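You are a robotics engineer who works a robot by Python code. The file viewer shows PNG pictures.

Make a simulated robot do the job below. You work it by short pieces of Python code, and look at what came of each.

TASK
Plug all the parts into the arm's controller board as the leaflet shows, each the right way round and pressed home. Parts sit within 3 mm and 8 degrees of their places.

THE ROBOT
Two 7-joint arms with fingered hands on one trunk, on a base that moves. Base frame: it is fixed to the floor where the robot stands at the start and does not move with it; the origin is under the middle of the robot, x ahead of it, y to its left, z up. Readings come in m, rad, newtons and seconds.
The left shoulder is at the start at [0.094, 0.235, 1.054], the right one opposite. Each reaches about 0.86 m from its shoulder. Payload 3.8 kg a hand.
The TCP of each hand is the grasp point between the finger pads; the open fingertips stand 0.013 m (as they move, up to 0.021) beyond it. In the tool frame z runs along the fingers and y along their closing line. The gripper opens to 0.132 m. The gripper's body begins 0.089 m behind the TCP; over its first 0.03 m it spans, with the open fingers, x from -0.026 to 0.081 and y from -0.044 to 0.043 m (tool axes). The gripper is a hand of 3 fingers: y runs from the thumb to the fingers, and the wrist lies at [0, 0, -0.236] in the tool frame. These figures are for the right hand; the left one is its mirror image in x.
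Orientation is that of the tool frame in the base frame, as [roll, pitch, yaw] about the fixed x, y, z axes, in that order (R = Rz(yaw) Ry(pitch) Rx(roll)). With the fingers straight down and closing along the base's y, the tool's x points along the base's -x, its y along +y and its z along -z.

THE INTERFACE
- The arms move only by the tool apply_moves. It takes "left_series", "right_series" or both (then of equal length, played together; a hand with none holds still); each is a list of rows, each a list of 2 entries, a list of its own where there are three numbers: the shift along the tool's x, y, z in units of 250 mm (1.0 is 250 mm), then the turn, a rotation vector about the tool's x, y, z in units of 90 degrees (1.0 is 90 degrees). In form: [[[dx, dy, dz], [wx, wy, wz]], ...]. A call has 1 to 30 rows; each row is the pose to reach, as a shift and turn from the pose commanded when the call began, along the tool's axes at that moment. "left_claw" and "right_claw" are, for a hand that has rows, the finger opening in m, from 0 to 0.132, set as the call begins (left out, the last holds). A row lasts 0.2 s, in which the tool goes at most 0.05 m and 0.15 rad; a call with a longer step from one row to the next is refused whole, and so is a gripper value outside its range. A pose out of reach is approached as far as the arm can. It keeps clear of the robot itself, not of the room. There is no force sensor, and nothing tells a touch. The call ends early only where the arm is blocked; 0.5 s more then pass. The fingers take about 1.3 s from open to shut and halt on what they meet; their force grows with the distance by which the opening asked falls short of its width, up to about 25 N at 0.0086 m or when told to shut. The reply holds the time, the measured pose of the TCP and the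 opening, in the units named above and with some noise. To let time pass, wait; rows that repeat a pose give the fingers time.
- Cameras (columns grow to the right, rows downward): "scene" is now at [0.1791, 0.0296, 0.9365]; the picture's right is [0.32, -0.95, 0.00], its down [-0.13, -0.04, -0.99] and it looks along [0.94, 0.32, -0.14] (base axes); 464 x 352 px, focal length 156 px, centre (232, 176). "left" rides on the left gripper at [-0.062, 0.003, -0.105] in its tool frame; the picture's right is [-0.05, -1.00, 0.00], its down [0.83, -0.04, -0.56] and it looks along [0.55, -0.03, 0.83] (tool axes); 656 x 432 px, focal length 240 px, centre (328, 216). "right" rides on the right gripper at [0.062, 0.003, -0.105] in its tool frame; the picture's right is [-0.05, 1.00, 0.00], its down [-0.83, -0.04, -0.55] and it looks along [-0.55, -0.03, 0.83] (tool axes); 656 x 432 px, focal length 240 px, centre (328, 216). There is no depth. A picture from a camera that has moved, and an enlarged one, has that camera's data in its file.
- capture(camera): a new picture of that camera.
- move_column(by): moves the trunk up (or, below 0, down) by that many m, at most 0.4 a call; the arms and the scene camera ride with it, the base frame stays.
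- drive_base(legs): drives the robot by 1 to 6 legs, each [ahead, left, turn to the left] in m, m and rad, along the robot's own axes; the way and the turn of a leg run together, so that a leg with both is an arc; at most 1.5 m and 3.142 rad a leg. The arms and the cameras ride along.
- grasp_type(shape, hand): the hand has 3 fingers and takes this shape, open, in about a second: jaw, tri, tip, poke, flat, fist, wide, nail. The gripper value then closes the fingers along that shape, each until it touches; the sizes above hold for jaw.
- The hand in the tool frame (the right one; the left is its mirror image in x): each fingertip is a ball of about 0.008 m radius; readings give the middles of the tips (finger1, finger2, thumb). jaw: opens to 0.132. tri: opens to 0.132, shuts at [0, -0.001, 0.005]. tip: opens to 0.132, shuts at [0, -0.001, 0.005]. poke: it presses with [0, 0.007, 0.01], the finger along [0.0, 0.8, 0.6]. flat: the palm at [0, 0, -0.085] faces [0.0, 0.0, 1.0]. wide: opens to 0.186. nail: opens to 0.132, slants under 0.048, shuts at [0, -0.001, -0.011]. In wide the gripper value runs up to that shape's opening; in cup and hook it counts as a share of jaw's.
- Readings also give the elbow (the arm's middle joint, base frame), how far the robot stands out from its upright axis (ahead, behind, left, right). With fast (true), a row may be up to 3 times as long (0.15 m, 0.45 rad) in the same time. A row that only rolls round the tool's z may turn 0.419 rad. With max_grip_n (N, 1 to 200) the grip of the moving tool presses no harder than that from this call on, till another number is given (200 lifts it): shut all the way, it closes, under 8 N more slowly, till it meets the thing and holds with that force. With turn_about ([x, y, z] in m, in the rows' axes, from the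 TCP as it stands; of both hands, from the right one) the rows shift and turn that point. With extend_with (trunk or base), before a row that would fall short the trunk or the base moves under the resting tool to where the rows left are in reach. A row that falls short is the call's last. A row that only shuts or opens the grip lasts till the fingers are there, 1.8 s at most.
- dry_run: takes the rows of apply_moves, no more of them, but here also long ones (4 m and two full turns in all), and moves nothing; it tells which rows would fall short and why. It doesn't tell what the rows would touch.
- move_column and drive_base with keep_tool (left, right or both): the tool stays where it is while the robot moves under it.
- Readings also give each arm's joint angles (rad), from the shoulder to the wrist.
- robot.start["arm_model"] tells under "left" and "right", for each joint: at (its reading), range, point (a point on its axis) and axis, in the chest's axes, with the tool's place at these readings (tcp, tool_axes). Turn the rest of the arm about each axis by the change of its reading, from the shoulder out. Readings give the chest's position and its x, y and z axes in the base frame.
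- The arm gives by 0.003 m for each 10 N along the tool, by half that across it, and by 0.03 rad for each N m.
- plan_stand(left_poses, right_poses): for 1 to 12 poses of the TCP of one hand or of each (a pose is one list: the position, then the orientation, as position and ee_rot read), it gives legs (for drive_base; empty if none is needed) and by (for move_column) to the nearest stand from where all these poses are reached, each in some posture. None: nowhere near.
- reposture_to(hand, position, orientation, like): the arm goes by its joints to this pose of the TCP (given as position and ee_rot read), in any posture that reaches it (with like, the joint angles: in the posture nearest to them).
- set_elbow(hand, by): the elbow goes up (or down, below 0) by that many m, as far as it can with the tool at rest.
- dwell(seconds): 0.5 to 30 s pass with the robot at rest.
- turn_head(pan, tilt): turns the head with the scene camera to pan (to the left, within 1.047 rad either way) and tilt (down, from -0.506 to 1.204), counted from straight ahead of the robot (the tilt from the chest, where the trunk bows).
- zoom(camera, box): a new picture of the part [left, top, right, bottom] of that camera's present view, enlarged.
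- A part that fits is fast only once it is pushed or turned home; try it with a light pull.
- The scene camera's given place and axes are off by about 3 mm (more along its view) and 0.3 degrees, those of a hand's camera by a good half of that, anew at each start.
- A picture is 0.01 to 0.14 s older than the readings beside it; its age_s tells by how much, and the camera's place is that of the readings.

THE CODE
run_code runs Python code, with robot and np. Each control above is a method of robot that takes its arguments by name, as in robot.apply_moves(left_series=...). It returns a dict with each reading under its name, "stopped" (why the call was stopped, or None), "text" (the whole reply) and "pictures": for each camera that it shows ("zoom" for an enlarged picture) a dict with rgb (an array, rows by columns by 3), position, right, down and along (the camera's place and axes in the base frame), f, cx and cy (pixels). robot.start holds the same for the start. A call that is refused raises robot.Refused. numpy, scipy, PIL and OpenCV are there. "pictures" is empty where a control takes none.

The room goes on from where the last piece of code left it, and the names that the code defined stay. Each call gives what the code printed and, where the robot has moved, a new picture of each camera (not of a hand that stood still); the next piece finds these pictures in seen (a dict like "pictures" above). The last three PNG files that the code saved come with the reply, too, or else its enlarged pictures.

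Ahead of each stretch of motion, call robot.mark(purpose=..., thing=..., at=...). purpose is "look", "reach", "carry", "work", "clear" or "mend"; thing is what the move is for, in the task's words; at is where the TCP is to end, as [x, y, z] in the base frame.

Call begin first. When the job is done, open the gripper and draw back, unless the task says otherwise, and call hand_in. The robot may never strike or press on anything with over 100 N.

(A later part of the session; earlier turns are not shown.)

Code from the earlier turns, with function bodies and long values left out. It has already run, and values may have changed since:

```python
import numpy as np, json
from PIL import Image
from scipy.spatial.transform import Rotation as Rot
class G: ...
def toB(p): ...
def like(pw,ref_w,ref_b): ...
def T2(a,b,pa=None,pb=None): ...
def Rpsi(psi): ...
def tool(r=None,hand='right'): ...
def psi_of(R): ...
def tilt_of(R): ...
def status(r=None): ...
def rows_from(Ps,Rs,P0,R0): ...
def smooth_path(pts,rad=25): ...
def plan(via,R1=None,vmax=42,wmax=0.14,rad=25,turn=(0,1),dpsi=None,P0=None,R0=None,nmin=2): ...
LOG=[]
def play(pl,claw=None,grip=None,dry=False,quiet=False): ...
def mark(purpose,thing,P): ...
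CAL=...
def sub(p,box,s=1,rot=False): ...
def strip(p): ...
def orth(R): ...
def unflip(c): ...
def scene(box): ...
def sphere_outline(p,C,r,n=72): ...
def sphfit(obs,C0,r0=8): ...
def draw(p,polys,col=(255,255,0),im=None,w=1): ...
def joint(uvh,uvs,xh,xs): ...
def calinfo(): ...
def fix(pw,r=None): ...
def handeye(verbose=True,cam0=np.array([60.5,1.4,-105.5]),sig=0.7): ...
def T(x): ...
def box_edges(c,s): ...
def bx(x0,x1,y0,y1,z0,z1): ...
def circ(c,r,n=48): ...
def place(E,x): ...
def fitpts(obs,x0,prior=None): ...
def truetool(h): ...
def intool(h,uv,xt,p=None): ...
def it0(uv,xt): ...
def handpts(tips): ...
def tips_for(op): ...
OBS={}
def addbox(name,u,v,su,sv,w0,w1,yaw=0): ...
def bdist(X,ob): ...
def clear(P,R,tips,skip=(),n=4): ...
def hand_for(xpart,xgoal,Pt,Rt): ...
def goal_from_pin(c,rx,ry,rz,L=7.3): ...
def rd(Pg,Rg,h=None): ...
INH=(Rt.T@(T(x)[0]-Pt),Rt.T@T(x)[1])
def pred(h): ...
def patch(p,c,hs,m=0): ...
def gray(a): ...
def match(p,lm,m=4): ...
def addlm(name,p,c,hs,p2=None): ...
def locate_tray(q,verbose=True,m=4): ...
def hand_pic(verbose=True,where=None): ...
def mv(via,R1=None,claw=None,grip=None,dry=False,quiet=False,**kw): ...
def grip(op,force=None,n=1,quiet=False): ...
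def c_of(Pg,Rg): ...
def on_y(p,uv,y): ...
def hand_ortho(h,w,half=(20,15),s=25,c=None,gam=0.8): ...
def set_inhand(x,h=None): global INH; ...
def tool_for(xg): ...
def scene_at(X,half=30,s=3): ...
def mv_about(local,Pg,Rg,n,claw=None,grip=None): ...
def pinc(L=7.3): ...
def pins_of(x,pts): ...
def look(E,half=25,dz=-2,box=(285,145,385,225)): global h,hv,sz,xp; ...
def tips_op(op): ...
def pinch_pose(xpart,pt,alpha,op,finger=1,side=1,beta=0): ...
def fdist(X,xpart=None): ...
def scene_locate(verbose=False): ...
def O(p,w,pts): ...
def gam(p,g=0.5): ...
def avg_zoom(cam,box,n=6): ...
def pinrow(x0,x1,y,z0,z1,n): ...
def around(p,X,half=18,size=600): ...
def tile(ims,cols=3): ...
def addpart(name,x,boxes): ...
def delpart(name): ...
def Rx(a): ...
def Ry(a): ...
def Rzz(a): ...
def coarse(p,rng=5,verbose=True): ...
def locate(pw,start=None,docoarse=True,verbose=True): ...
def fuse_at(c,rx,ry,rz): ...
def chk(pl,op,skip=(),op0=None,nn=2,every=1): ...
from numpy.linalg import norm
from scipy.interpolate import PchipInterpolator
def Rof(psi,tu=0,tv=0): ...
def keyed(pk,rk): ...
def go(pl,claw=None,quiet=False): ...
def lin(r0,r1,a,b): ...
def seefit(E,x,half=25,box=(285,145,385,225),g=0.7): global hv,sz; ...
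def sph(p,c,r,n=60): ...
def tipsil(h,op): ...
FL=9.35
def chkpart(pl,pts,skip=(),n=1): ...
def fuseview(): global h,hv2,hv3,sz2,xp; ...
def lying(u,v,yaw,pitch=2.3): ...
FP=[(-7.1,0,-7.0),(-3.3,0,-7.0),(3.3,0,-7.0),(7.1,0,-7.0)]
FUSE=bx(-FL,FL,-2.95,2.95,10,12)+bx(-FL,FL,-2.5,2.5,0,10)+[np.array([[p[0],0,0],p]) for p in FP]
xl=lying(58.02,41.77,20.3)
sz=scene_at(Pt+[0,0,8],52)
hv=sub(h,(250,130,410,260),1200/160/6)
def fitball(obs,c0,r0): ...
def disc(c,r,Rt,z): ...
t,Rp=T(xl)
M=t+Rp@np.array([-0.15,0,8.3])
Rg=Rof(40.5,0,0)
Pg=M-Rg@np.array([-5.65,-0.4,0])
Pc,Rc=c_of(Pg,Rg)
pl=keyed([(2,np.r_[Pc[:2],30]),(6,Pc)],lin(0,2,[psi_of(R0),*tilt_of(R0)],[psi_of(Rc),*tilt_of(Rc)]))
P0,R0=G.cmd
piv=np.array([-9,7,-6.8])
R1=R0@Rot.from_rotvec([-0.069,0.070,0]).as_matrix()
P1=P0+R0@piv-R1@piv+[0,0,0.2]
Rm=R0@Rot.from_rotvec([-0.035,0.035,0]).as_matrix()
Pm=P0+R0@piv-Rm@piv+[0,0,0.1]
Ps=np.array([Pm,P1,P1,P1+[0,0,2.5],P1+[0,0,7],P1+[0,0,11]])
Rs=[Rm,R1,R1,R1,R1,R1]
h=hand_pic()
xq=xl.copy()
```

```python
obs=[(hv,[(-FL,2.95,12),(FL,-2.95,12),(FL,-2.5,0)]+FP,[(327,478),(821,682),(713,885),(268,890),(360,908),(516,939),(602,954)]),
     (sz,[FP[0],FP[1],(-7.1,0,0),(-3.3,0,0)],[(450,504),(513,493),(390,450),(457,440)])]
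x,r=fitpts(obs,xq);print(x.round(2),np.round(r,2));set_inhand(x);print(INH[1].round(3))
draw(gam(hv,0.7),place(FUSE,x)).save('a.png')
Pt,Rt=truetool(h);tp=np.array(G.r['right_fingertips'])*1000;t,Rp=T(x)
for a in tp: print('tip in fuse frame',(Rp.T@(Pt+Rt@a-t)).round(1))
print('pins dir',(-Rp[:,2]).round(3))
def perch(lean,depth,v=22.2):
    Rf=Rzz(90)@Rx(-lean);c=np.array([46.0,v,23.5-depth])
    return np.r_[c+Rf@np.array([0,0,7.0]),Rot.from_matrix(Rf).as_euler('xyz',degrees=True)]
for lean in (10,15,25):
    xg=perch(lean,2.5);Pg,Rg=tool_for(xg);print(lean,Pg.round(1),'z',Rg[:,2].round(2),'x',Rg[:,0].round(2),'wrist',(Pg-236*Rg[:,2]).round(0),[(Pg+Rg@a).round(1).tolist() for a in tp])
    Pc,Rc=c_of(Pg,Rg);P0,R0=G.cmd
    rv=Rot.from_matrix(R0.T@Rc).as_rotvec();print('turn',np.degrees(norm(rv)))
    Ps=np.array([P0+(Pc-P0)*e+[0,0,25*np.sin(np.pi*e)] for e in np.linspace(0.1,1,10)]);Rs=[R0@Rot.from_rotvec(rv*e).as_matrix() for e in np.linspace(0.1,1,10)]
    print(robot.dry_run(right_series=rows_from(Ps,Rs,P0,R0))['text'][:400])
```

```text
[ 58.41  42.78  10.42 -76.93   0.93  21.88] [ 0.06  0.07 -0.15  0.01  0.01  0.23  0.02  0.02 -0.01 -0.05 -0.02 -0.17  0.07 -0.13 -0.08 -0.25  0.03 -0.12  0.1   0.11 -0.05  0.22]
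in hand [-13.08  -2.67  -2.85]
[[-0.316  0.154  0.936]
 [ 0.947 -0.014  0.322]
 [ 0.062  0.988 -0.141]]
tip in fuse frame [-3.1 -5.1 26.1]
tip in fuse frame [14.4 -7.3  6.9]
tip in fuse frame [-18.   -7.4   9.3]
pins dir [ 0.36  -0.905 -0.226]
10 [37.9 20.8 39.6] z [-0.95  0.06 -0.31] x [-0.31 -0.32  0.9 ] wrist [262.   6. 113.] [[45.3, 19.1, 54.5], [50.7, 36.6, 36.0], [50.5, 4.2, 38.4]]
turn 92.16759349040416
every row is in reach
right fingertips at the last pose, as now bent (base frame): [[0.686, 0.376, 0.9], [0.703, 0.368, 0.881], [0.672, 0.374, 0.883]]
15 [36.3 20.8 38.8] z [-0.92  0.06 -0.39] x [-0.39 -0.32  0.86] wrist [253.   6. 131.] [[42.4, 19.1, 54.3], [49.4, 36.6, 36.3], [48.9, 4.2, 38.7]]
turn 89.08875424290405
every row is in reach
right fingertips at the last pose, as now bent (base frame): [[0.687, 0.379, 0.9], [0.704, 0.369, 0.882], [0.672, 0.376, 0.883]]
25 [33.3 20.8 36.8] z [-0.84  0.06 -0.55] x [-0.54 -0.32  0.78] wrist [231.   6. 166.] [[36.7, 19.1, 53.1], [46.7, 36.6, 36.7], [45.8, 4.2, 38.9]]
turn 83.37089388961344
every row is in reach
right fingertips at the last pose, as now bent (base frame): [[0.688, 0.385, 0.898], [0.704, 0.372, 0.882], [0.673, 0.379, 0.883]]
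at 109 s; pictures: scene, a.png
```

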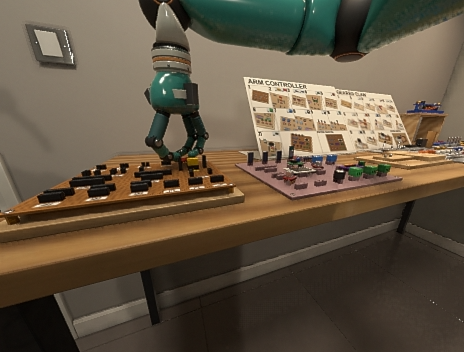

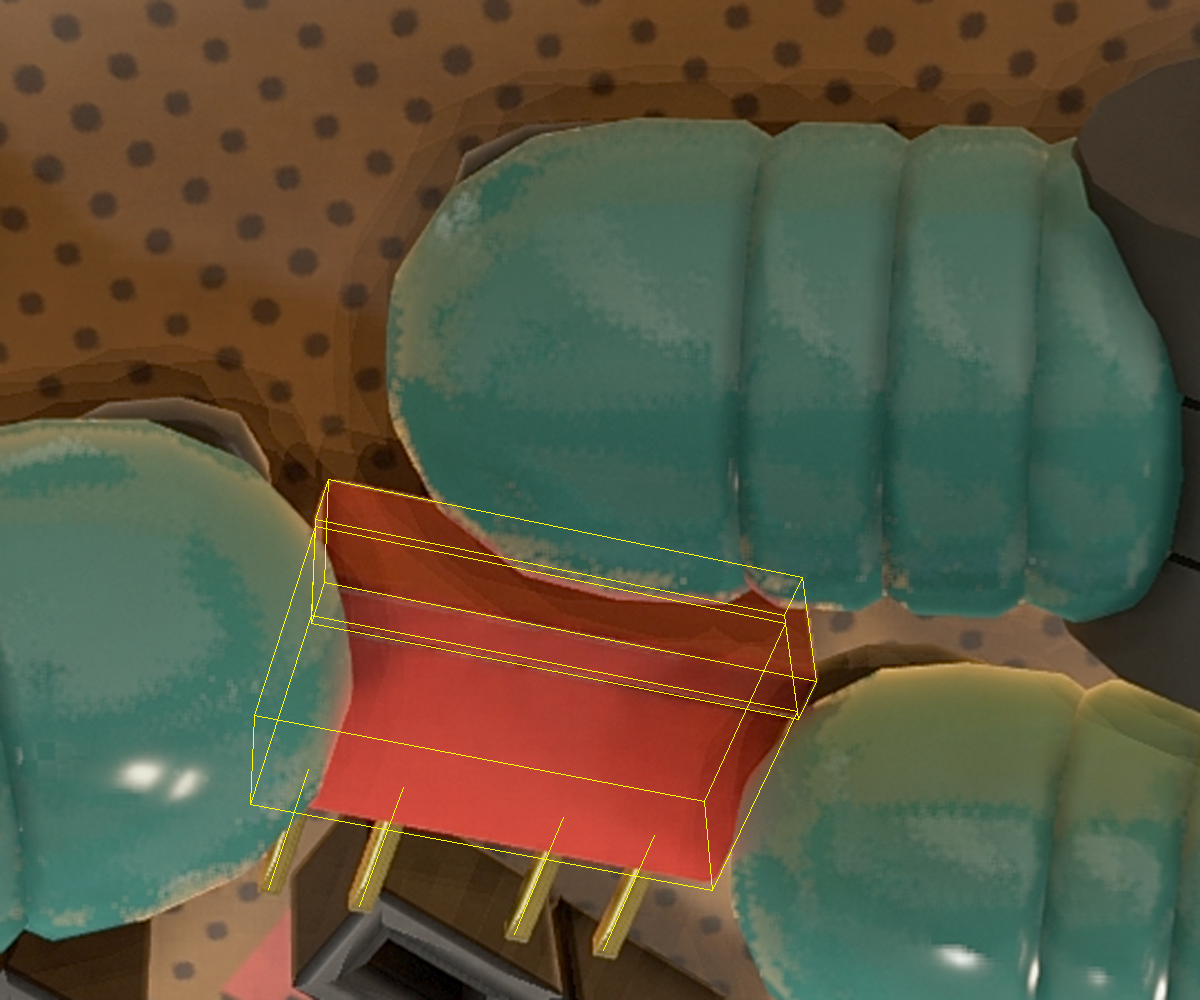

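```python
def handpts_nail(tips):
    out=[]
    for n,t in zip(('f1','f2','th'),tips):
        t=np.array(t,float);s=-1 if n=='th' else 1;r=8.5 if n=='th' else 7.7;L=20.5 if n=='th' else 23.5
        d=t+np.array([0,s*0.88,-0.47])*L;m=np.array([t[0],s*(abs(d[1])+14),d[2]-30]);k=np.array([t[0],s*30,-95])
        for a in np.linspace(0,1,9): out.append((t+(d-t)*a,r+1.5*a**3,n if a==0 else n+'d'))
        for a in np.linspace(0,1,7)[1:]: out.append((d+(m-d)*a,r+1.5,n+'m'))
        for a in np.linspace(0,1,7)[1:]: out.append((m+(k-m)*a,r+3,n+'p'))
        c=t+[0,1.0 if n=='th' else 0,r+0.3];rr=4.5 if n=='th' else 3.8
        for a in np.linspace(0,2*np.pi,9)[:-1]: out.append((c+rr*np.array([np.cos(a),np.sin(a),0]),0.9,n+'n'))
    for z in (-105,-135,-170,-236):
        for y in (-20,20): out.append((np.array([0,y*(z>-200),z]),30 if z>-200 else 50,'body'))
    out.append((np.array([66,3,-112.]),22,'cam'))
    return out
def clear2(P,R,hp,skip=(),n=3):
    X=np.array([P+R@c for c,_,_ in hp]);rr=np.array([r for _,r,_ in hp]);out=[]
    for k,ob in OBS.items():
        if k in skip: continue
        d=bdist(X,ob)-rr;i=d.argmin();out.append((round(float(d[i]),1),k,hp[i][2]))
    return sorted(out)[:n]
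def ride(local,pk,Rend,r0,r1):
    "path of a point that rides with the tool (commanded frame), with an even turn from row r0 to r1"
    P0,R0=G.cmd;n=max(pk[-1][0],r1);keys=[(0,P0+R0@local)]+list(pk)
    t=[k[0] for k in keys];v=[np.array(k[1],float) for k in keys]
    if t[-1]<n: t.append(n);v.append(v[-1])
    C=PchipInterpolator([-1]+t+[n+1],np.array([v[0]]+v+[v[-1]]))(np.arange(1,n+1))
    m=r1-r0;st=np.r_[0.5,np.ones(m-2),0.5] if m>2 else np.ones(m);f=np.r_[np.zeros(r0),np.cumsum(st)/st.sum(),np.ones(n-r1)]
    rv=Rot.from_matrix(R0.T@Rend).as_rotvec();Rs=[R0@Rot.from_rotvec(rv*e).as_matrix() for e in f]
    Ps=np.array([c-R@local for c,R in zip(C,Rs)])
    print('rows',n,'max step %.1f mm %.3f rad'%(norm(np.diff(np.vstack([P0,Ps]),axis=0),axis=1).max(),norm(rv)*np.diff(np.r_[0,f]).max()))
    return Ps,Rs,P0,R0
def dcal(): return truetool(G.h)[0]-CAL[-1]['cmd'][0]
def chk2(pl,hp,pts=None,skip=(),every=1):
    d=dcal()
    for i,(P,R) in enumerate(zip(pl[0],pl[1])):
        if i%every and i!=len(pl[0])-1: continue
        s=''
        if pts is not None:
            X=(np.array(pts,float)@INH[1].T+INH[0])@R.T+P+d;s=sorted((round(float(bdist(X,ob).min()),1),k) for k,ob in OBS.items() if k not in skip)[0]
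        print(i,(P+d).round(1),clear2(P+d,R,hp,skip,2),s)
xg=perch(8,-3.5);Pg,Rg=tool_for(xg);Pc,Rc=c_of(Pg,Rg)
loc=pinc(7.0);c0=G.cmd[0]+G.cmd[1]@loc;c1=Pc+Rc@loc
pl=ride(loc,[(2,c0+[0,1,15]),(4,c0+[-1,0,27]),(9,c1+[3,5,8]),(13,c1+[0,0,4]),(15,c1)],Rc,1,14)
FPTS=FP+[(a,b,c) for a in (-FL,FL) for b in (-2.9,2.9) for c in (0,12)]
chk2(pl,handpts_nail(tp),FPTS)
print(robot.dry_run(right_series=rows_from(*pl))['text'][:300])
Image.new('RGB',(8,8)).save('a.png')
```

```text
rows 15 max step 10.1 mm 0.136 rad
0 [52.  55.2 14.5] [(2.0, 'sdispL', 'thd'), (15.4, 'board', 'f2n')] (5.5, 'sdispL')
1 [51.3 55.3 24.6] [(7.1, 'sdispL', 'thn'), (22.1, 'sF10', 'f2n')] (5.7, 'sdispL')
2 [49.6 54.  34.2] [(13.0, 'sdispL', 'thn'), (27.7, 'sdispR', 'f2')] (10.2, 'sdispL')
3 [47.9 52.1 40.5] [(18.1, 'sdispL', 'thn'), (30.5, 'sdispR', 'f2')] (14.2, 'sdispL')
4 [45.7 49.5 42.5] [(19.3, 'sdispL', 'thn'), (30.9, 'sdispR', 'f2')] (14.0, 'sdispL')
5 [42.7 46.  44.3] [(20.6, 'sdispL', 'thn'), (31.7, 'sdispR', 'f2')] (13.6, 'sdispL')
6 [39.7 42.1 46. ] [(20.9, 'sdispL', 'f2n'), (31.7, 'sF10', 'f2n')] (12.8, 'sdispL')
7 [37.3 38.1 47.6] [(19.1, 'sdispL', 'f2n'), (31.8, 'yellow', 'th')] (11.6, 'sdispL')
8 [36.  34.4 49. ] [(18.2, 'sdispL', 'f2n'), (31.0, 'yellow', 'th')] (10.6, 'sdispL')
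9 [35.7 30.8 49.9] [(17.6, 'sdispL', 'f2n'), (29.6, 'yellow', 'th')] (9.9, 'sdispL')
10 [35.7 27.2 50.2] [(16.9, 'sdispL', 'f2n'), (27.3, 'yellow', 'thd')] (9.2, 'sdispL')
11 [36.4 24.  50.1] [(15.8, 'sdispL', 'f2'), (24.5, 'yellow', 'thd')] (8.3, 'sdispL')
12 [37.7 21.7 49.5] [(14.8, 'sdispL', 'f2'), (21.2, 'yellow', 'thd')] (7.3, 'sdispL')
13 [38.5 20.8 47.5] [(12.6, 'sdispL', 'f2'), (17.8, 'yellow', 'thd')] (5.1, 'sdispL')
14 [38.5 20.8 45.8] [(11.0, 'sdispL', 'f2'), (16.3, 'yellow', 'thd')] (3.4, 'sdispL')
every row is in reach
right fingertips at the last pose, as now bent (base frame): [[0.686, 0.375, 0.906], [0.703, 0.367, 0.887], [0.672, 0.374, 0.889]]
at 109 s; pictures: scene, a.png
```

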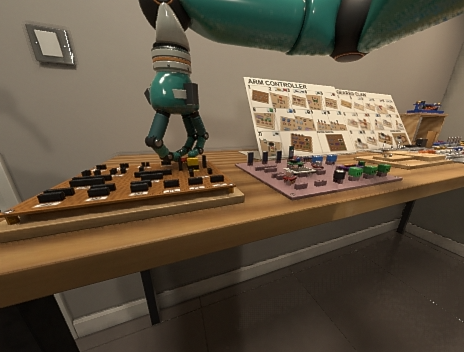

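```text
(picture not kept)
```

```python
mark('mend','red fuse',pl[0][-1])
go(pl)
h=hand_pic();xp=pred(h);print(xp.round(2),pins_of(xp,FP).tolist(),(np.array(G.r['right_fingertips'])*1000).round(1).tolist())
hv=sub(h,(290,165,380,260),1100/95/6);draw(gam(hv,0.6),place(FUSE,xp)).save('a.png')
scene_locate();sz=scene_at([46,22,34],24);draw(gam(sz,0.6),place(FUSE,xp)).save('b.png')
```

```text
t 112.3 P [39.19 21.83 45.92] psi 91.82 tilt [-55.03   3.59] open 6.1 stopped None q [ 1.1   1.16 -0.63  2.02  2.17 -0.65  0.26]
board fix nh 2721 dpos [-0.47 -1.    0.16] drot [-1.   0.3  1. ]
true tool [38.68 20.66 46.07] psi 91.87 tilt [-55.04   3.52] true-cmd [-0.04 -0.77  1.61]
[45.11 22.14 34.12 -7.62 -0.14 90.1 ] [[46.05, 15.06, 27.17], [46.04, 18.86, 27.18], [46.03, 25.46, 27.19], [46.02, 29.26, 27.2]] [[11.5, 2.9, -11.8], [-12.3, 13.3, -10.1], [0.6, -14.7, -11.5]]
at 112 s; pictures: scene, right, a.png, b.png
```

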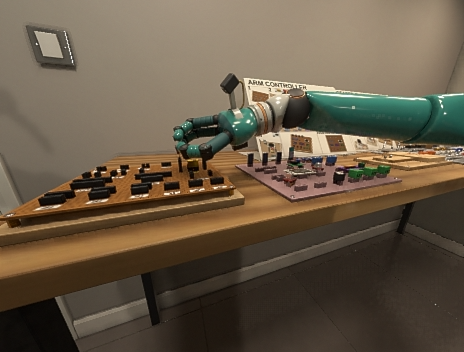

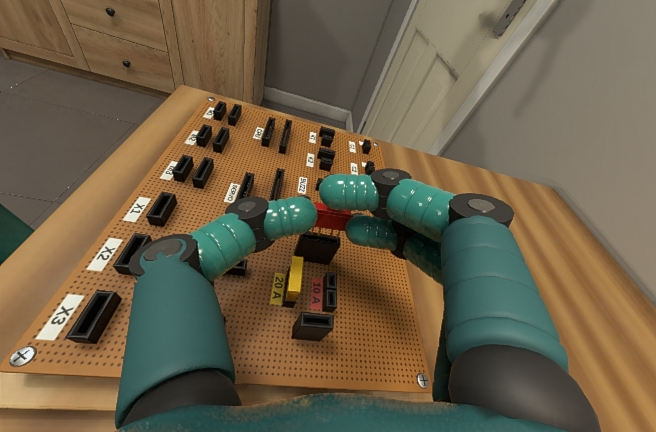

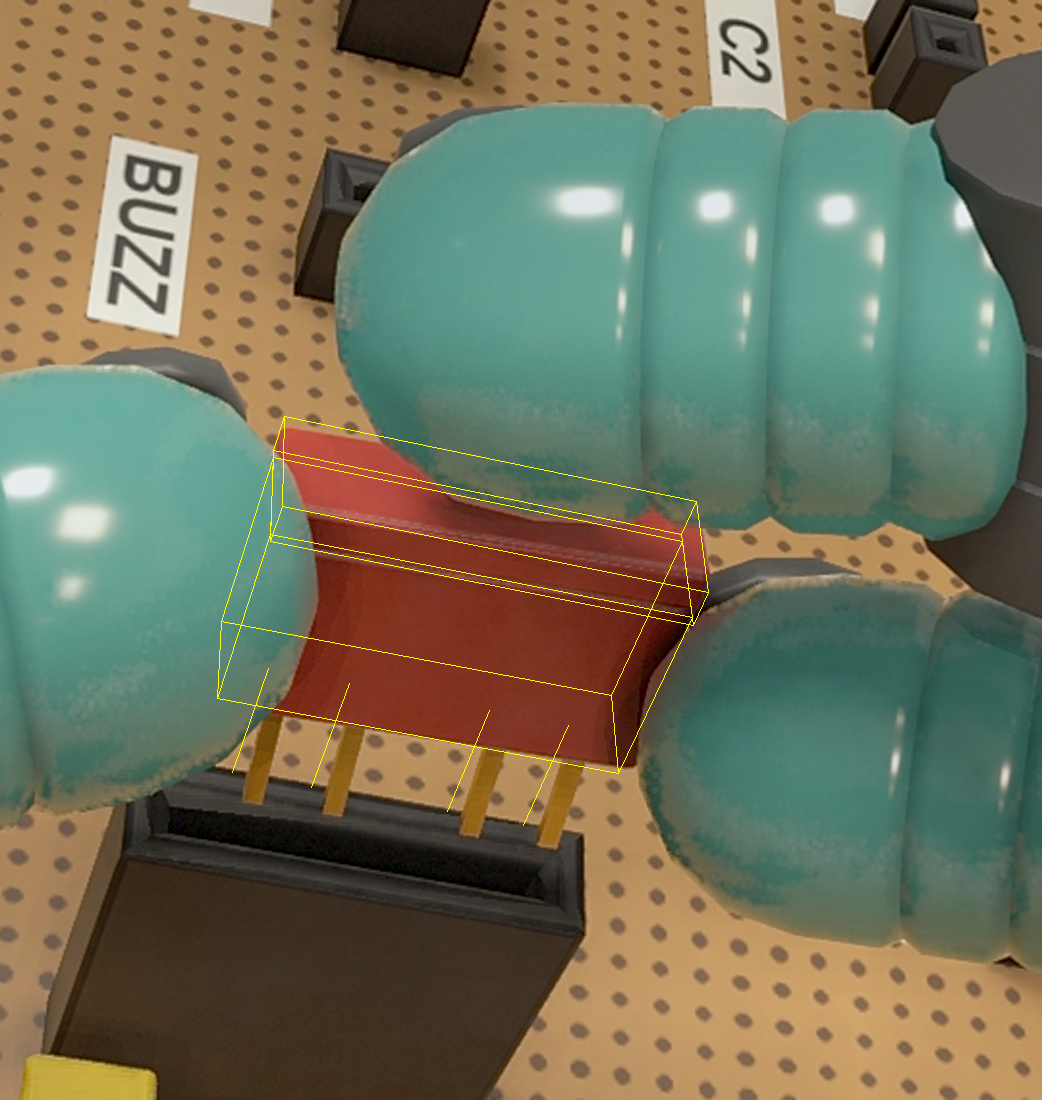

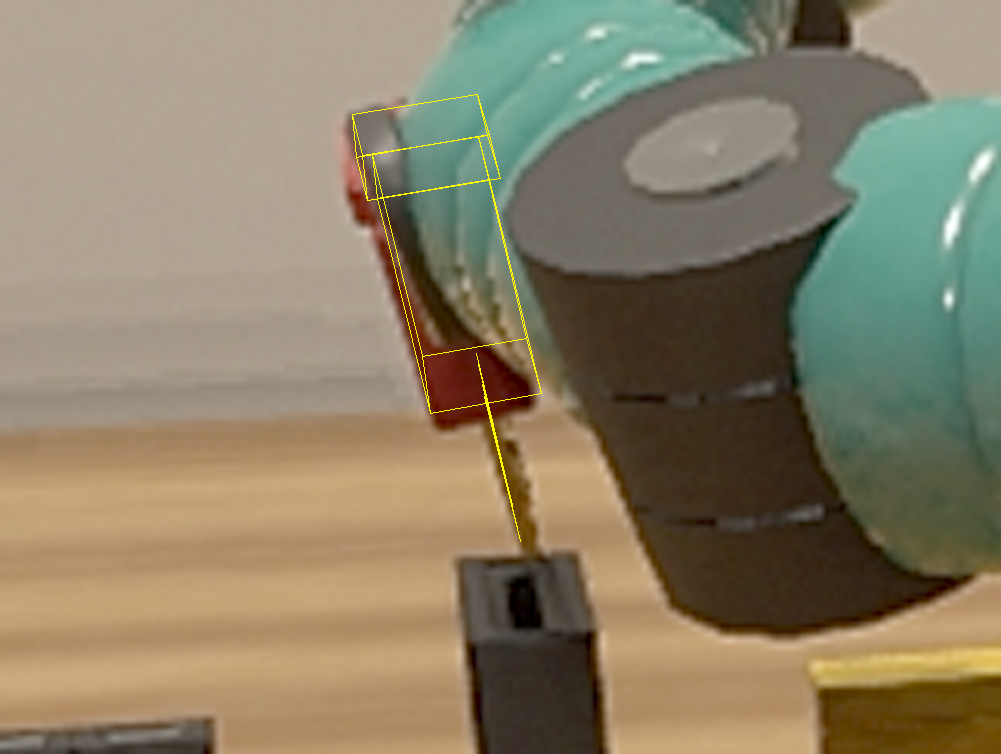

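```python
obs=[(hv,[(-FL,2.95,12),(FL,-2.95,12),(FL,-2.5,0)]+FP,[(284,426),(712,590),(637,769),(253,801),(333,813),(470,833),(548,845)]),
     (sz,[FP[0],(-FL,2.5,0),(-FL,-2.5,0),(-FL,2.95,10)],[(533,560),(436,431),(539,408),(357,226)])]
x,r=fitpts(obs,xp);print(x.round(2),np.round(r,2));set_inhand(x);print(pins_of(x,FP))
xg=perch(8,4.3);Pg,Rg=tool_for(xg);Pc,Rc=c_of(Pg,Rg);print(Pc-G.cmd[0],np.degrees(Rot.from_matrix(Rc@G.cmd[1].T).as_rotvec()).round(1))
loc=pinc(7.0);c0=G.cmd[0]+G.cmd[1]@loc;c1=Pc+Rc@loc
pl=ride(loc,[(2,np.r_[c1[:2],c0[2]-1.5]),(5,c1)],Rc,0,2)
tp=np.array(G.r['right_fingertips'])*1000
chk2(pl,handpts_nail(tp))
Image.new('RGB',(8,8)).save('a.png')
```

```text
[ 45.27  22.97  33.61 -11.36  -3.11  89.43] [ 0.1   0.05  0.04 -0.27 -0.03  0.48  0.02 -0.2   0.   -0.18 -0.02 -0.11 -0.03 -0.1   0.02 -0.3  -0.04  0.23  0.23  0.07  0.05  0.17]
in hand [-13.86  -2.05  -2.81]
[[46.58 16.24 26.37]
 [46.62 20.04 26.58]
 [46.69 26.63 26.93]
 [46.72 30.42 27.14]]
[ 0.527  -0.1604 -7.0012] [-3.1  3.4  0.7]
rows 5 max step 2.7 mm 0.040 rad
0 [38.9 20.6 45.9] [(10.2, 'sdispL', 'f2'), (16.7, 'yellow', 'thd')] 
1 [39.2 20.5 45.1] [(8.7, 'sdispL', 'f2'), (16.0, 'yellow', 'thd')] 
2 [39.2 20.5 43.1] [(6.7, 'sdispL', 'f2'), (14.2, 'yellow', 'thd')] 
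3 [39.2 20.5 40.4] [(4.2, 'sdispL', 'f2'), (11.7, 'yellow', 'thd')] 
4 [39.2 20.5 39.1] [(2.9, 'sdispL', 'f2'), (10.5, 'yellow', 'thd')]
at 112 s; pictures: a.png
```

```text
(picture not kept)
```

```python
mark('mend','red fuse',pl[0][-1])
go(pl)
h=hand_pic();xp=pred(h);print(xp.round(2),pins_of(xp,FP).tolist(),(np.array(G.r['right_fingertips'])*1000).round(1).tolist())
hv=sub(h,(290,165,380,260),1100/95/6);draw(gam(hv,0.6),place(FUSE,xp)).save('a.png')
scene_locate();sz=scene_at([46,22,30],24);draw(gam(sz,0.6),place(FUSE,xp)).save('b.png')
```

```text
t 113.8 P [38.72 21.65 38.62] psi 91.06 tilt [-55.9    2.48] open 6.4 stopped None q [ 1.04  1.1  -0.59  1.98  2.24 -0.68  0.2 ]
board fix nh 2618 dpos [-0.08 -1.15  0.67] drot [ 0.1 -0.6  3.7]
true tool [38.62 20.17 39.23] psi 91.28 tilt [-55.9    2.27] true-cmd [-0.62 -1.09  1.76]
[44.43 21.86 26.28 -7.95 -0.01 89.85] [[45.38, 14.76, 19.35], [45.39, 18.56, 19.35], [45.41, 25.16, 19.35], [45.42, 28.96, 19.35]] [[11.5, 2.9, -11.8], [-12.3, 13.3, -10.1], [0.6, -14.7, -11.5]]
at 114 s; pictures: scene, right, a.png, b.png
```

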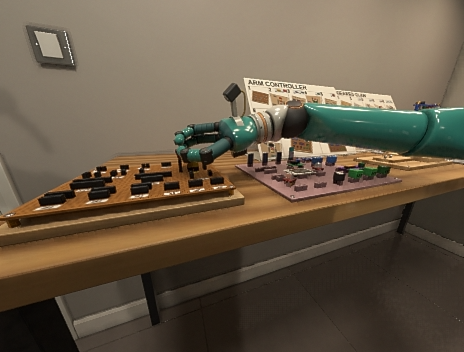

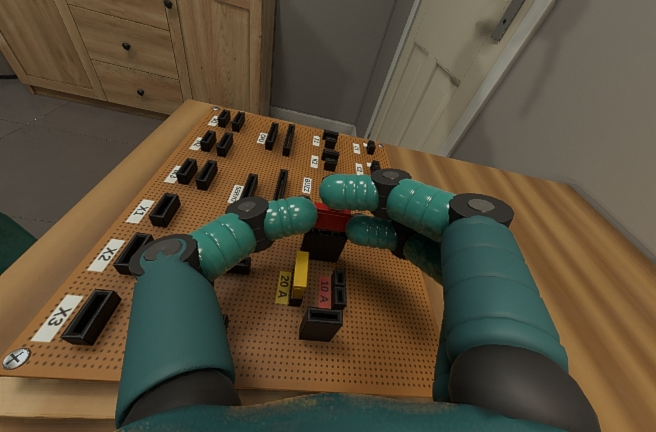

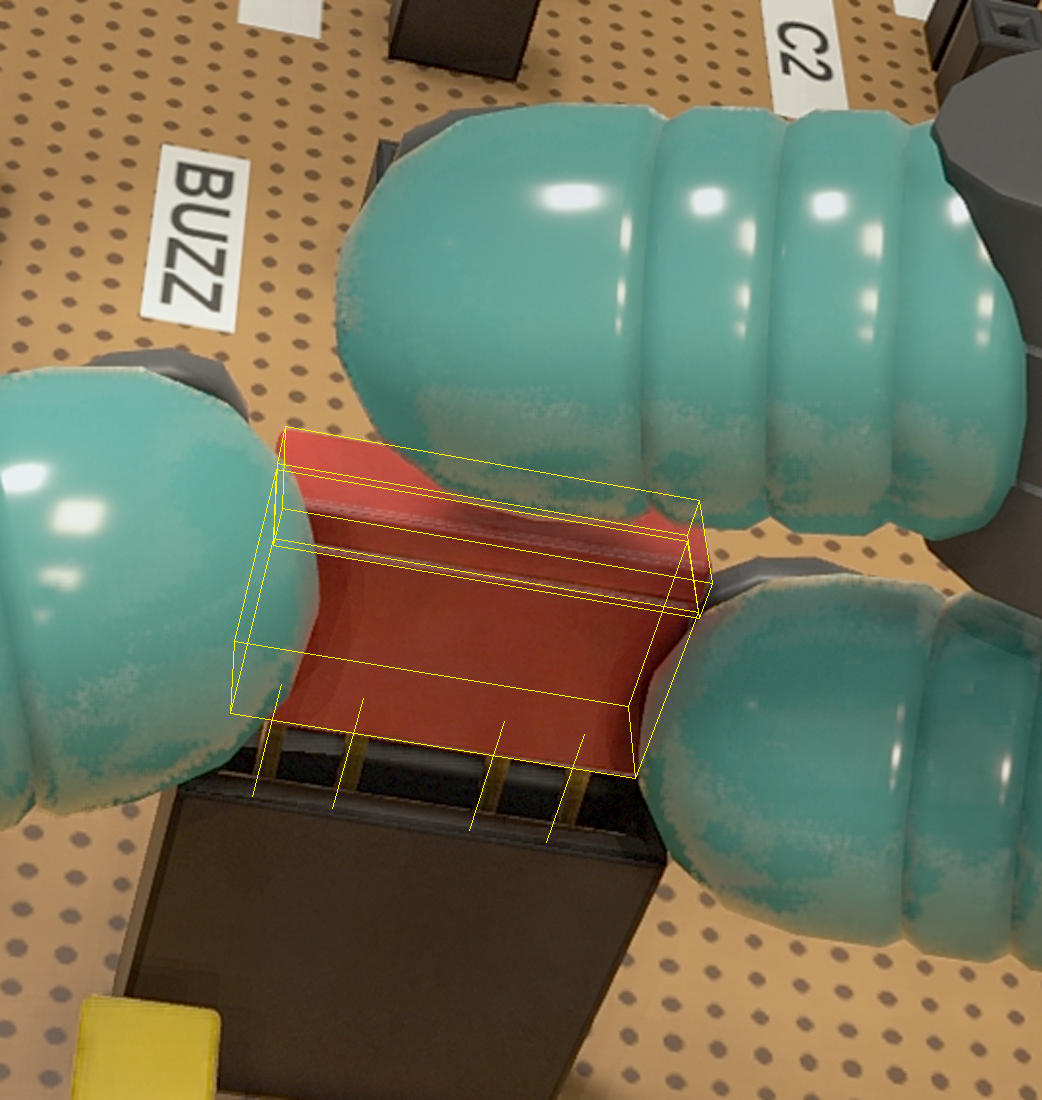

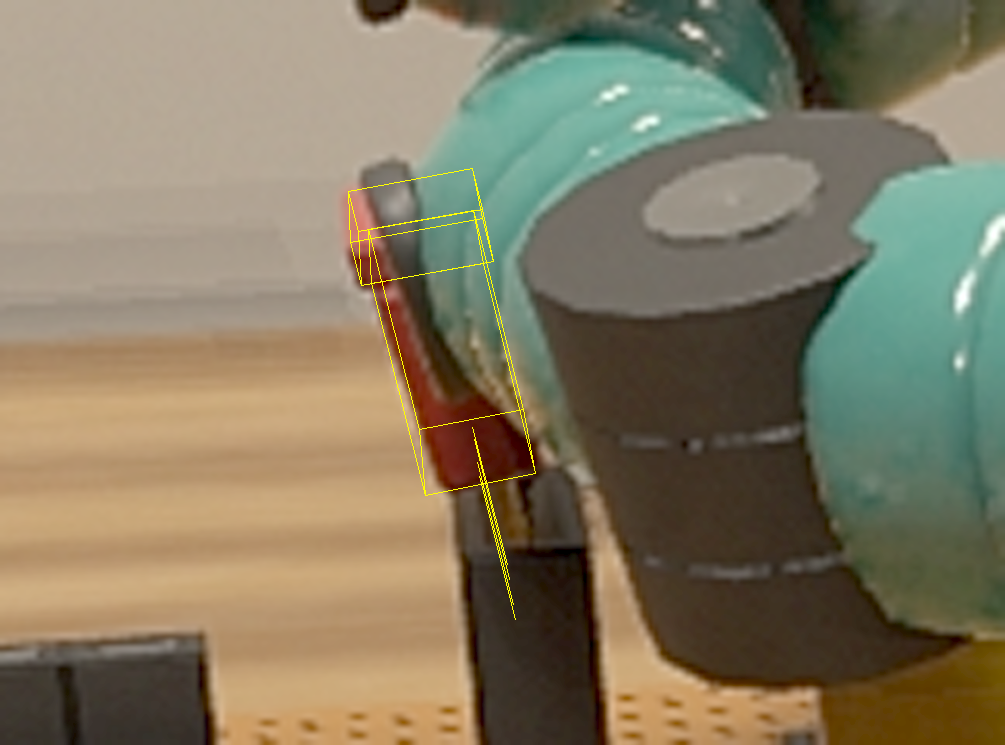

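```python
go(keyed([(2,G.cmd[0]+[1.6,0.2,-1.2])],[]),quiet=True)
mark('clear','red fuse',G.cmd[0])
grip(36,force=200,n=2)
xr=np.array([46.0,22.2,23.5,0,0,90]);h=hand_pic()
hv=sub(h,(290,165,380,260),1100/95/6);draw(gam(hv,0.6),place(FUSE,xr)).save('a.png')
scene_locate();sz=scene_at([46,22,30],24);draw(gam(sz,0.6),place(FUSE,xr)).save('b.png')
```

```text
rows 2 max step 1.0 mm 0.000 rad
t 116.2 P [40.61 21.87 37.22] psi 91.06 tilt [-55.9    2.48] open 35.9 stopped None q [ 1.03  1.1  -0.59  1.98  2.24 -0.69  0.19]
tips [[11.9, 25.8, -10.9], [-11.9, 26.3, -11.1], [-0.1, -28.0, -12.1]]
board fix nh 3065 dpos [ 0.33 -1.29  1.06] drot [-0.1 -0.7  4. ]
true tool [40.92 20.22 38.2 ] psi 91.30 tilt [-55.9    2.26] true-cmd [ 0.08 -1.24  1.94]
at 116 s; pictures: scene, right, a.png, b.png
```

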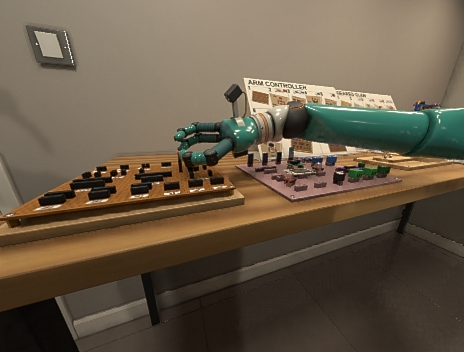

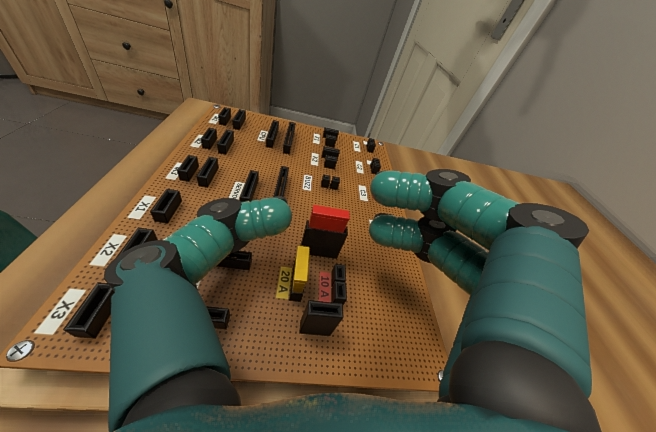

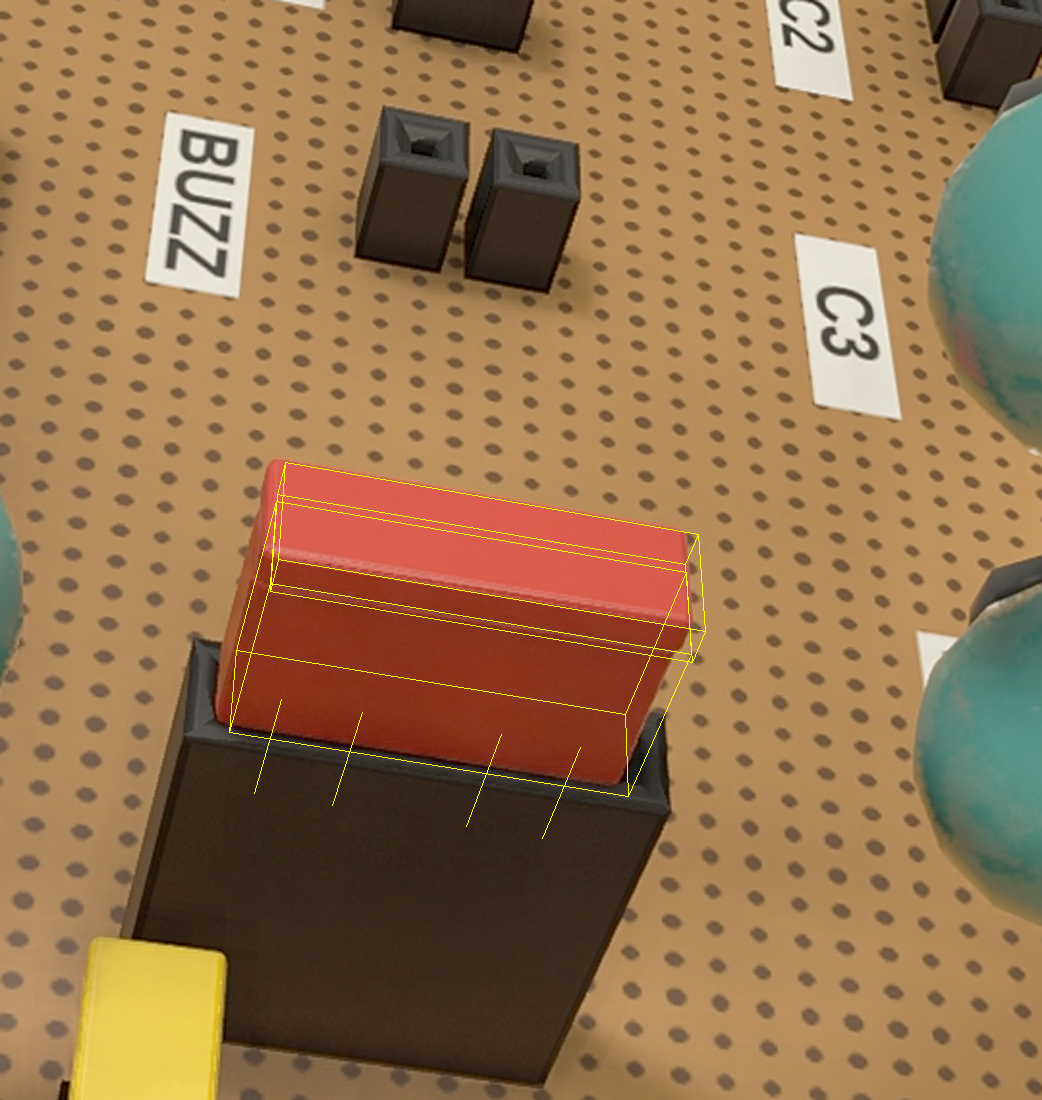

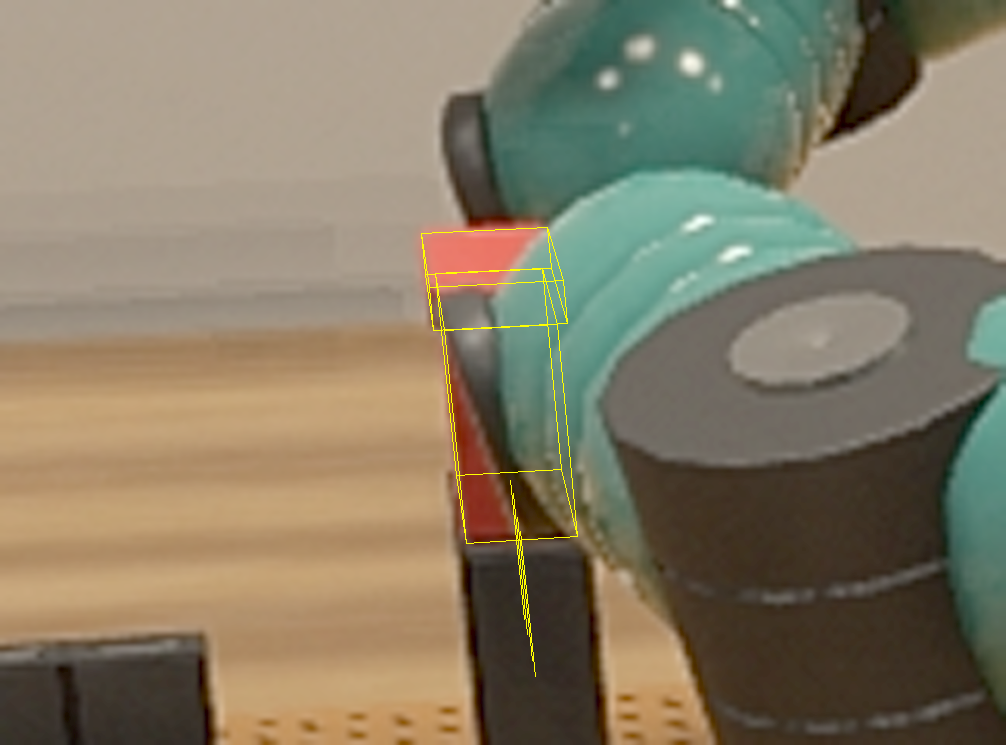

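```python
obs=[(hv,[(-FL,2.95,12),(FL,2.95,12),(FL,-2.95,12),(-FL,-2.95,12),(-FL,-2.5,0),(FL,-2.5,0)],[(270,458),(684,531),(690,626),(262,553),(215,722),(620,786)]),
     (sz,[(-FL,2.95,12),(FL,2.95,12),(-FL,2.5,0)],[(422,290),(418,226),(462,545)])]
x,r=fitpts(obs,xr,prior=[1,3,0.2,1,1,2]);print(x.round(2),np.round(r,2))
xr=x.copy();addpart('red',xr,[(-FL,FL,-2.95,2.95,0,12)])
Rg=Rof(180,-5,0);Pg=np.array([46.5,21.6,66.]);Pc=Pg-[0,-0.7,1.5]
P0,R0=G.cmd;print(np.degrees(norm(Rot.from_matrix(R0.T@Rg).as_rotvec())))
pl=ride(np.zeros(3),[(2,P0+[1,0,16]),(5,Pc+[-2,0,-2]),(9,Pc)],Rg,1,16)
tp=np.array(G.r['right_fingertips'])*1000
chk2(pl,handpts_nail(tp),every=2)
print(robot.dry_run(right_series=rows_from(*pl))['text'][:300])
Image.new('RGB',(8,8)).save('a.png')
```

```text
[45.77 21.6  23.66  0.32 -0.75 89.47] [ 0.01 -0.12  0.05 -0.2   0.02 -0.09 -0.03 -0.02  0.1   0.16 -0.1   0.11  0.11 -0.04  0.11  0.21 -0.12  0.03 -0.03 -0.03  0.12  0.05 -0.11 -0.04]
100.90659568388398
rows 16 max step 9.3 mm 0.126 rad
0 [41.3 20.2 45. ] [(11.9, 'red.0', 'th'), (16.2, 'sdispL', 'th')] 
2 [42.7 20.4 58.8] [(17.1, 'red.0', 'thn'), (25.7, 'sdispL', 'thn')] 
4 [44.6 21.1 64.4] [(20.4, 'red.0', 'thn'), (29.9, 'sdispL', 'thn')] 
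6 [45.9 21.1 65.9] [(23.6, 'red.0', 'thn'), (31.5, 'yellow', 'thn')] 
8 [46.6 21.1 66.4] [(27.2, 'red.0', 'thn'), (32.5, 'sdispR', 'thd')] 
10 [46.6 21.1 66.4] [(30.5, 'red.0', 'thn'), (35.1, 'sdispR', 'thn')] 
12 [46.6 21.1 66.4] [(33.5, 'red.0', 'thn'), (38.1, 'sdispR', 'thn')] 
14 [46.6 21.1 66.4] [(36.5, 'red.0', 'thn'), (42.3, 'sdispR', 'thn')] 
15 [46.6 21.1 66.4] [(37.2, 'red.0', 'thn'), (43.4, 'sdispR', 'thn')] 
every row is in reach
right fingertips at the last pose, as now bent (base frame): [[0.681, 0.401, 0.924], [0.705, 0.397, 0.924], [0.684, 0.347, 0.92]]
at 116 s; pictures: scene, a.png
```

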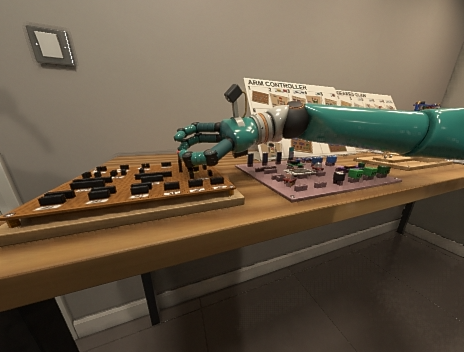

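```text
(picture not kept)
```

```python
Pc=np.array([46.5,22.0,56.0])
pl=ride(np.zeros(3),[(2,P0+[1,0,14]),(5,Pc+[-2,0,2]),(9,Pc+[0,0,2]),(14,Pc)],Rg,0,14)
mark('reach','red fuse',[46.5,22,36.5])
go(pl,quiet=True)
r=robot.grasp_type(shape='jaw',hand='right');G.r=r;LOG.append(strip(r))
def grip_pose(pt,R,loc): return np.array(pt)-R@np.array(loc)
Pg=grip_pose([45.85,21.6,23.6+10.9],Rg,[-0.25,1.1,3.4]);Pfuse=Pg.copy();print(Pg)
Pc=Pg+[0,0,5]-[0,-0.7,1.4]
go(keyed([(3,Pc+[0,0,9]),(7,Pc)],[]),claw=14)
h=hand_pic();print((np.array(G.r['right_fingertips'])*1000).round(1).tolist())
seefit(FUSE,xr,half=40)
```

```text
rows 14 max step 8.0 mm 0.135 rad
[47.2425 21.35   37.791 ]
rows 7 max step 3.0 mm 0.000 rad
t 122.3 P [48.08 22.67 42.12] psi 180.14 tilt [-5.18 -0.18] open 26.1 stopped None q [ 1.94  0.86 -1.06  1.84  1.65 -1.68 -0.15]
board fix nh 2680 dpos [-0.03 -0.86  0.2 ] drot [ 1.1 -1.1 -0.8]
true tool [48.22 21.93 42.38] psi 180.09 tilt [-5.12 -0.12] true-cmd [ 0.98 -0.12  0.99]
[[11.2, 17.9, 6.4], [-11.6, 17.4, 6.1], [0.0, -27.7, 5.5]]
at 123 s; pictures: scene, right, a.png, b.png
```

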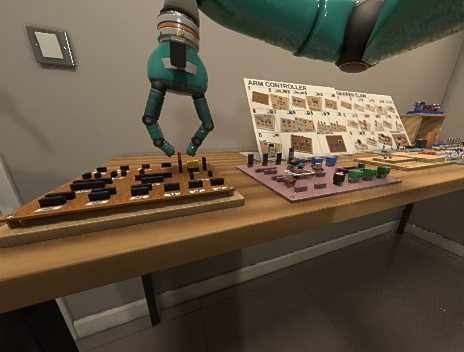

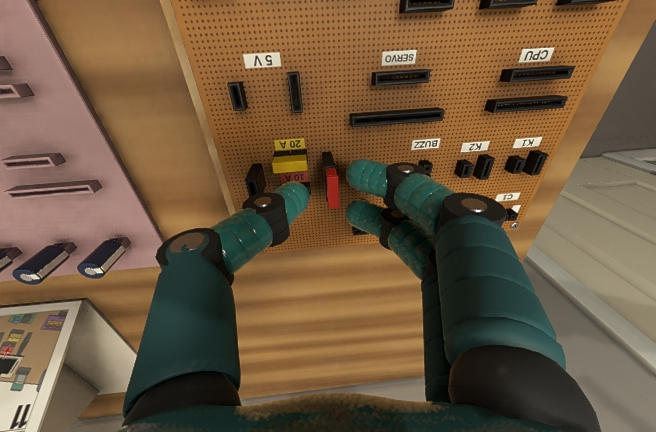

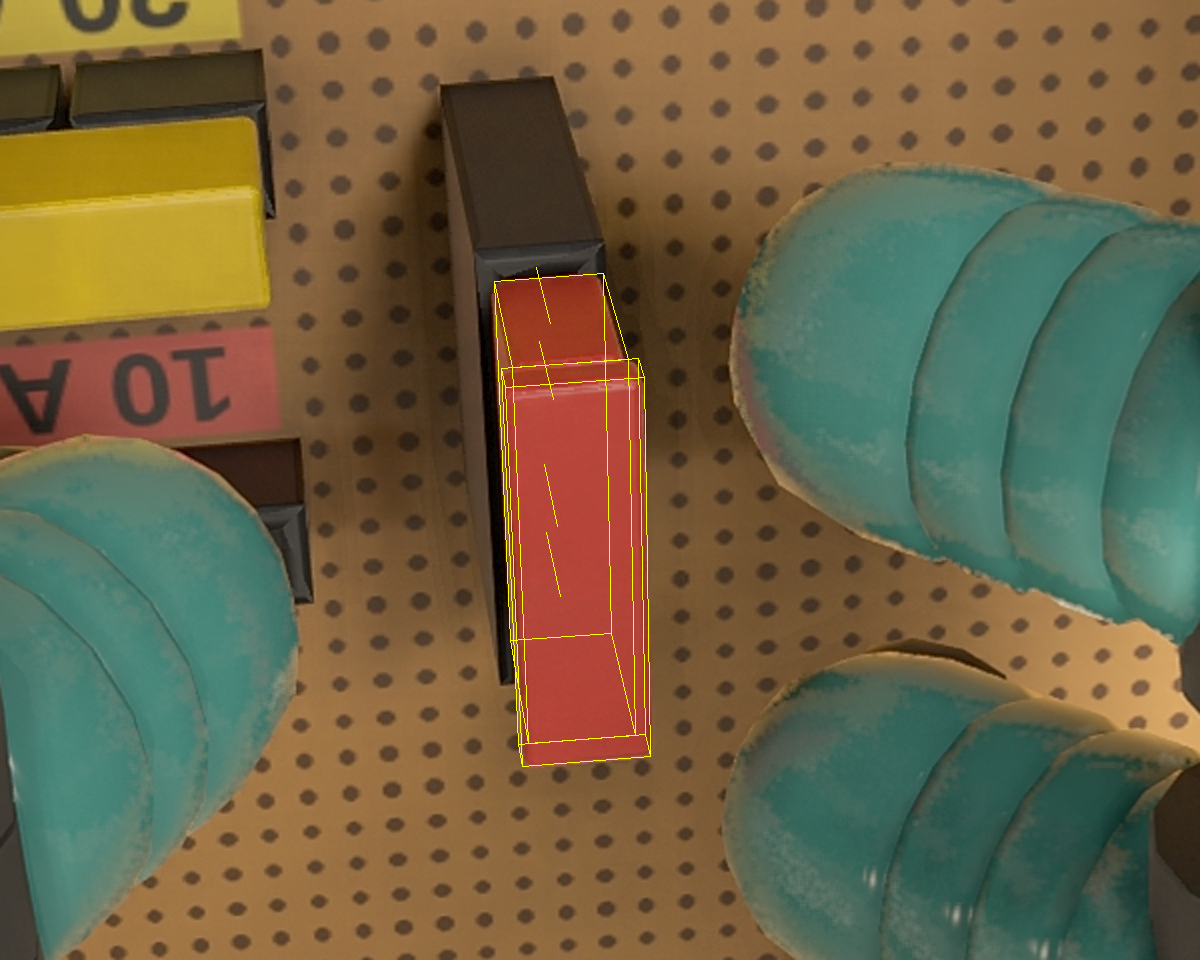

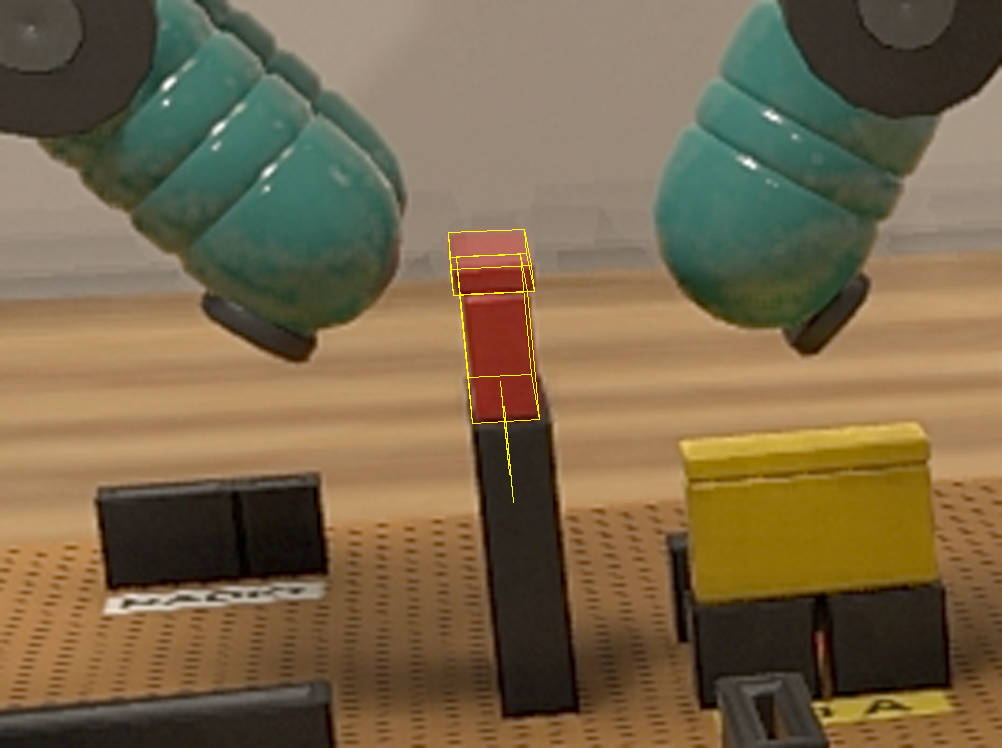

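```python
go(keyed([(3,G.cmd[0]+[-0.45,-0.25,-4.8])],[]))
h=hand_pic();print((np.array(G.r['right_fingertips'])*1000).round(1).tolist(),'goal',Pfuse.round(2))
seefit(FUSE,xr,half=30)
```

```text
rows 3 max step 2.3 mm 0.000 rad
t 123.5 P [47.65 22.79 38.92] psi 180.14 tilt [-5.18 -0.18] open 13.9 stopped None q [ 1.93  0.86 -1.06  1.85  1.64 -1.67 -0.14]
board fix nh 2621 dpos [ 0.21 -1.7  -0.22] drot [ 1.7 -1.1 -1.2]
true tool [48.05 21.28 38.79] psi 180.08 tilt [-5.12 -0.08] true-cmd [ 1.26 -0.52  2.2 ]
[[12.2, 13.9, 4.5], [-12.0, 15.6, 6.0], [0.1, -15.7, 3.9]] goal [47.24 21.35 37.79]
at 124 s; pictures: scene, right, a.png, b.png
```

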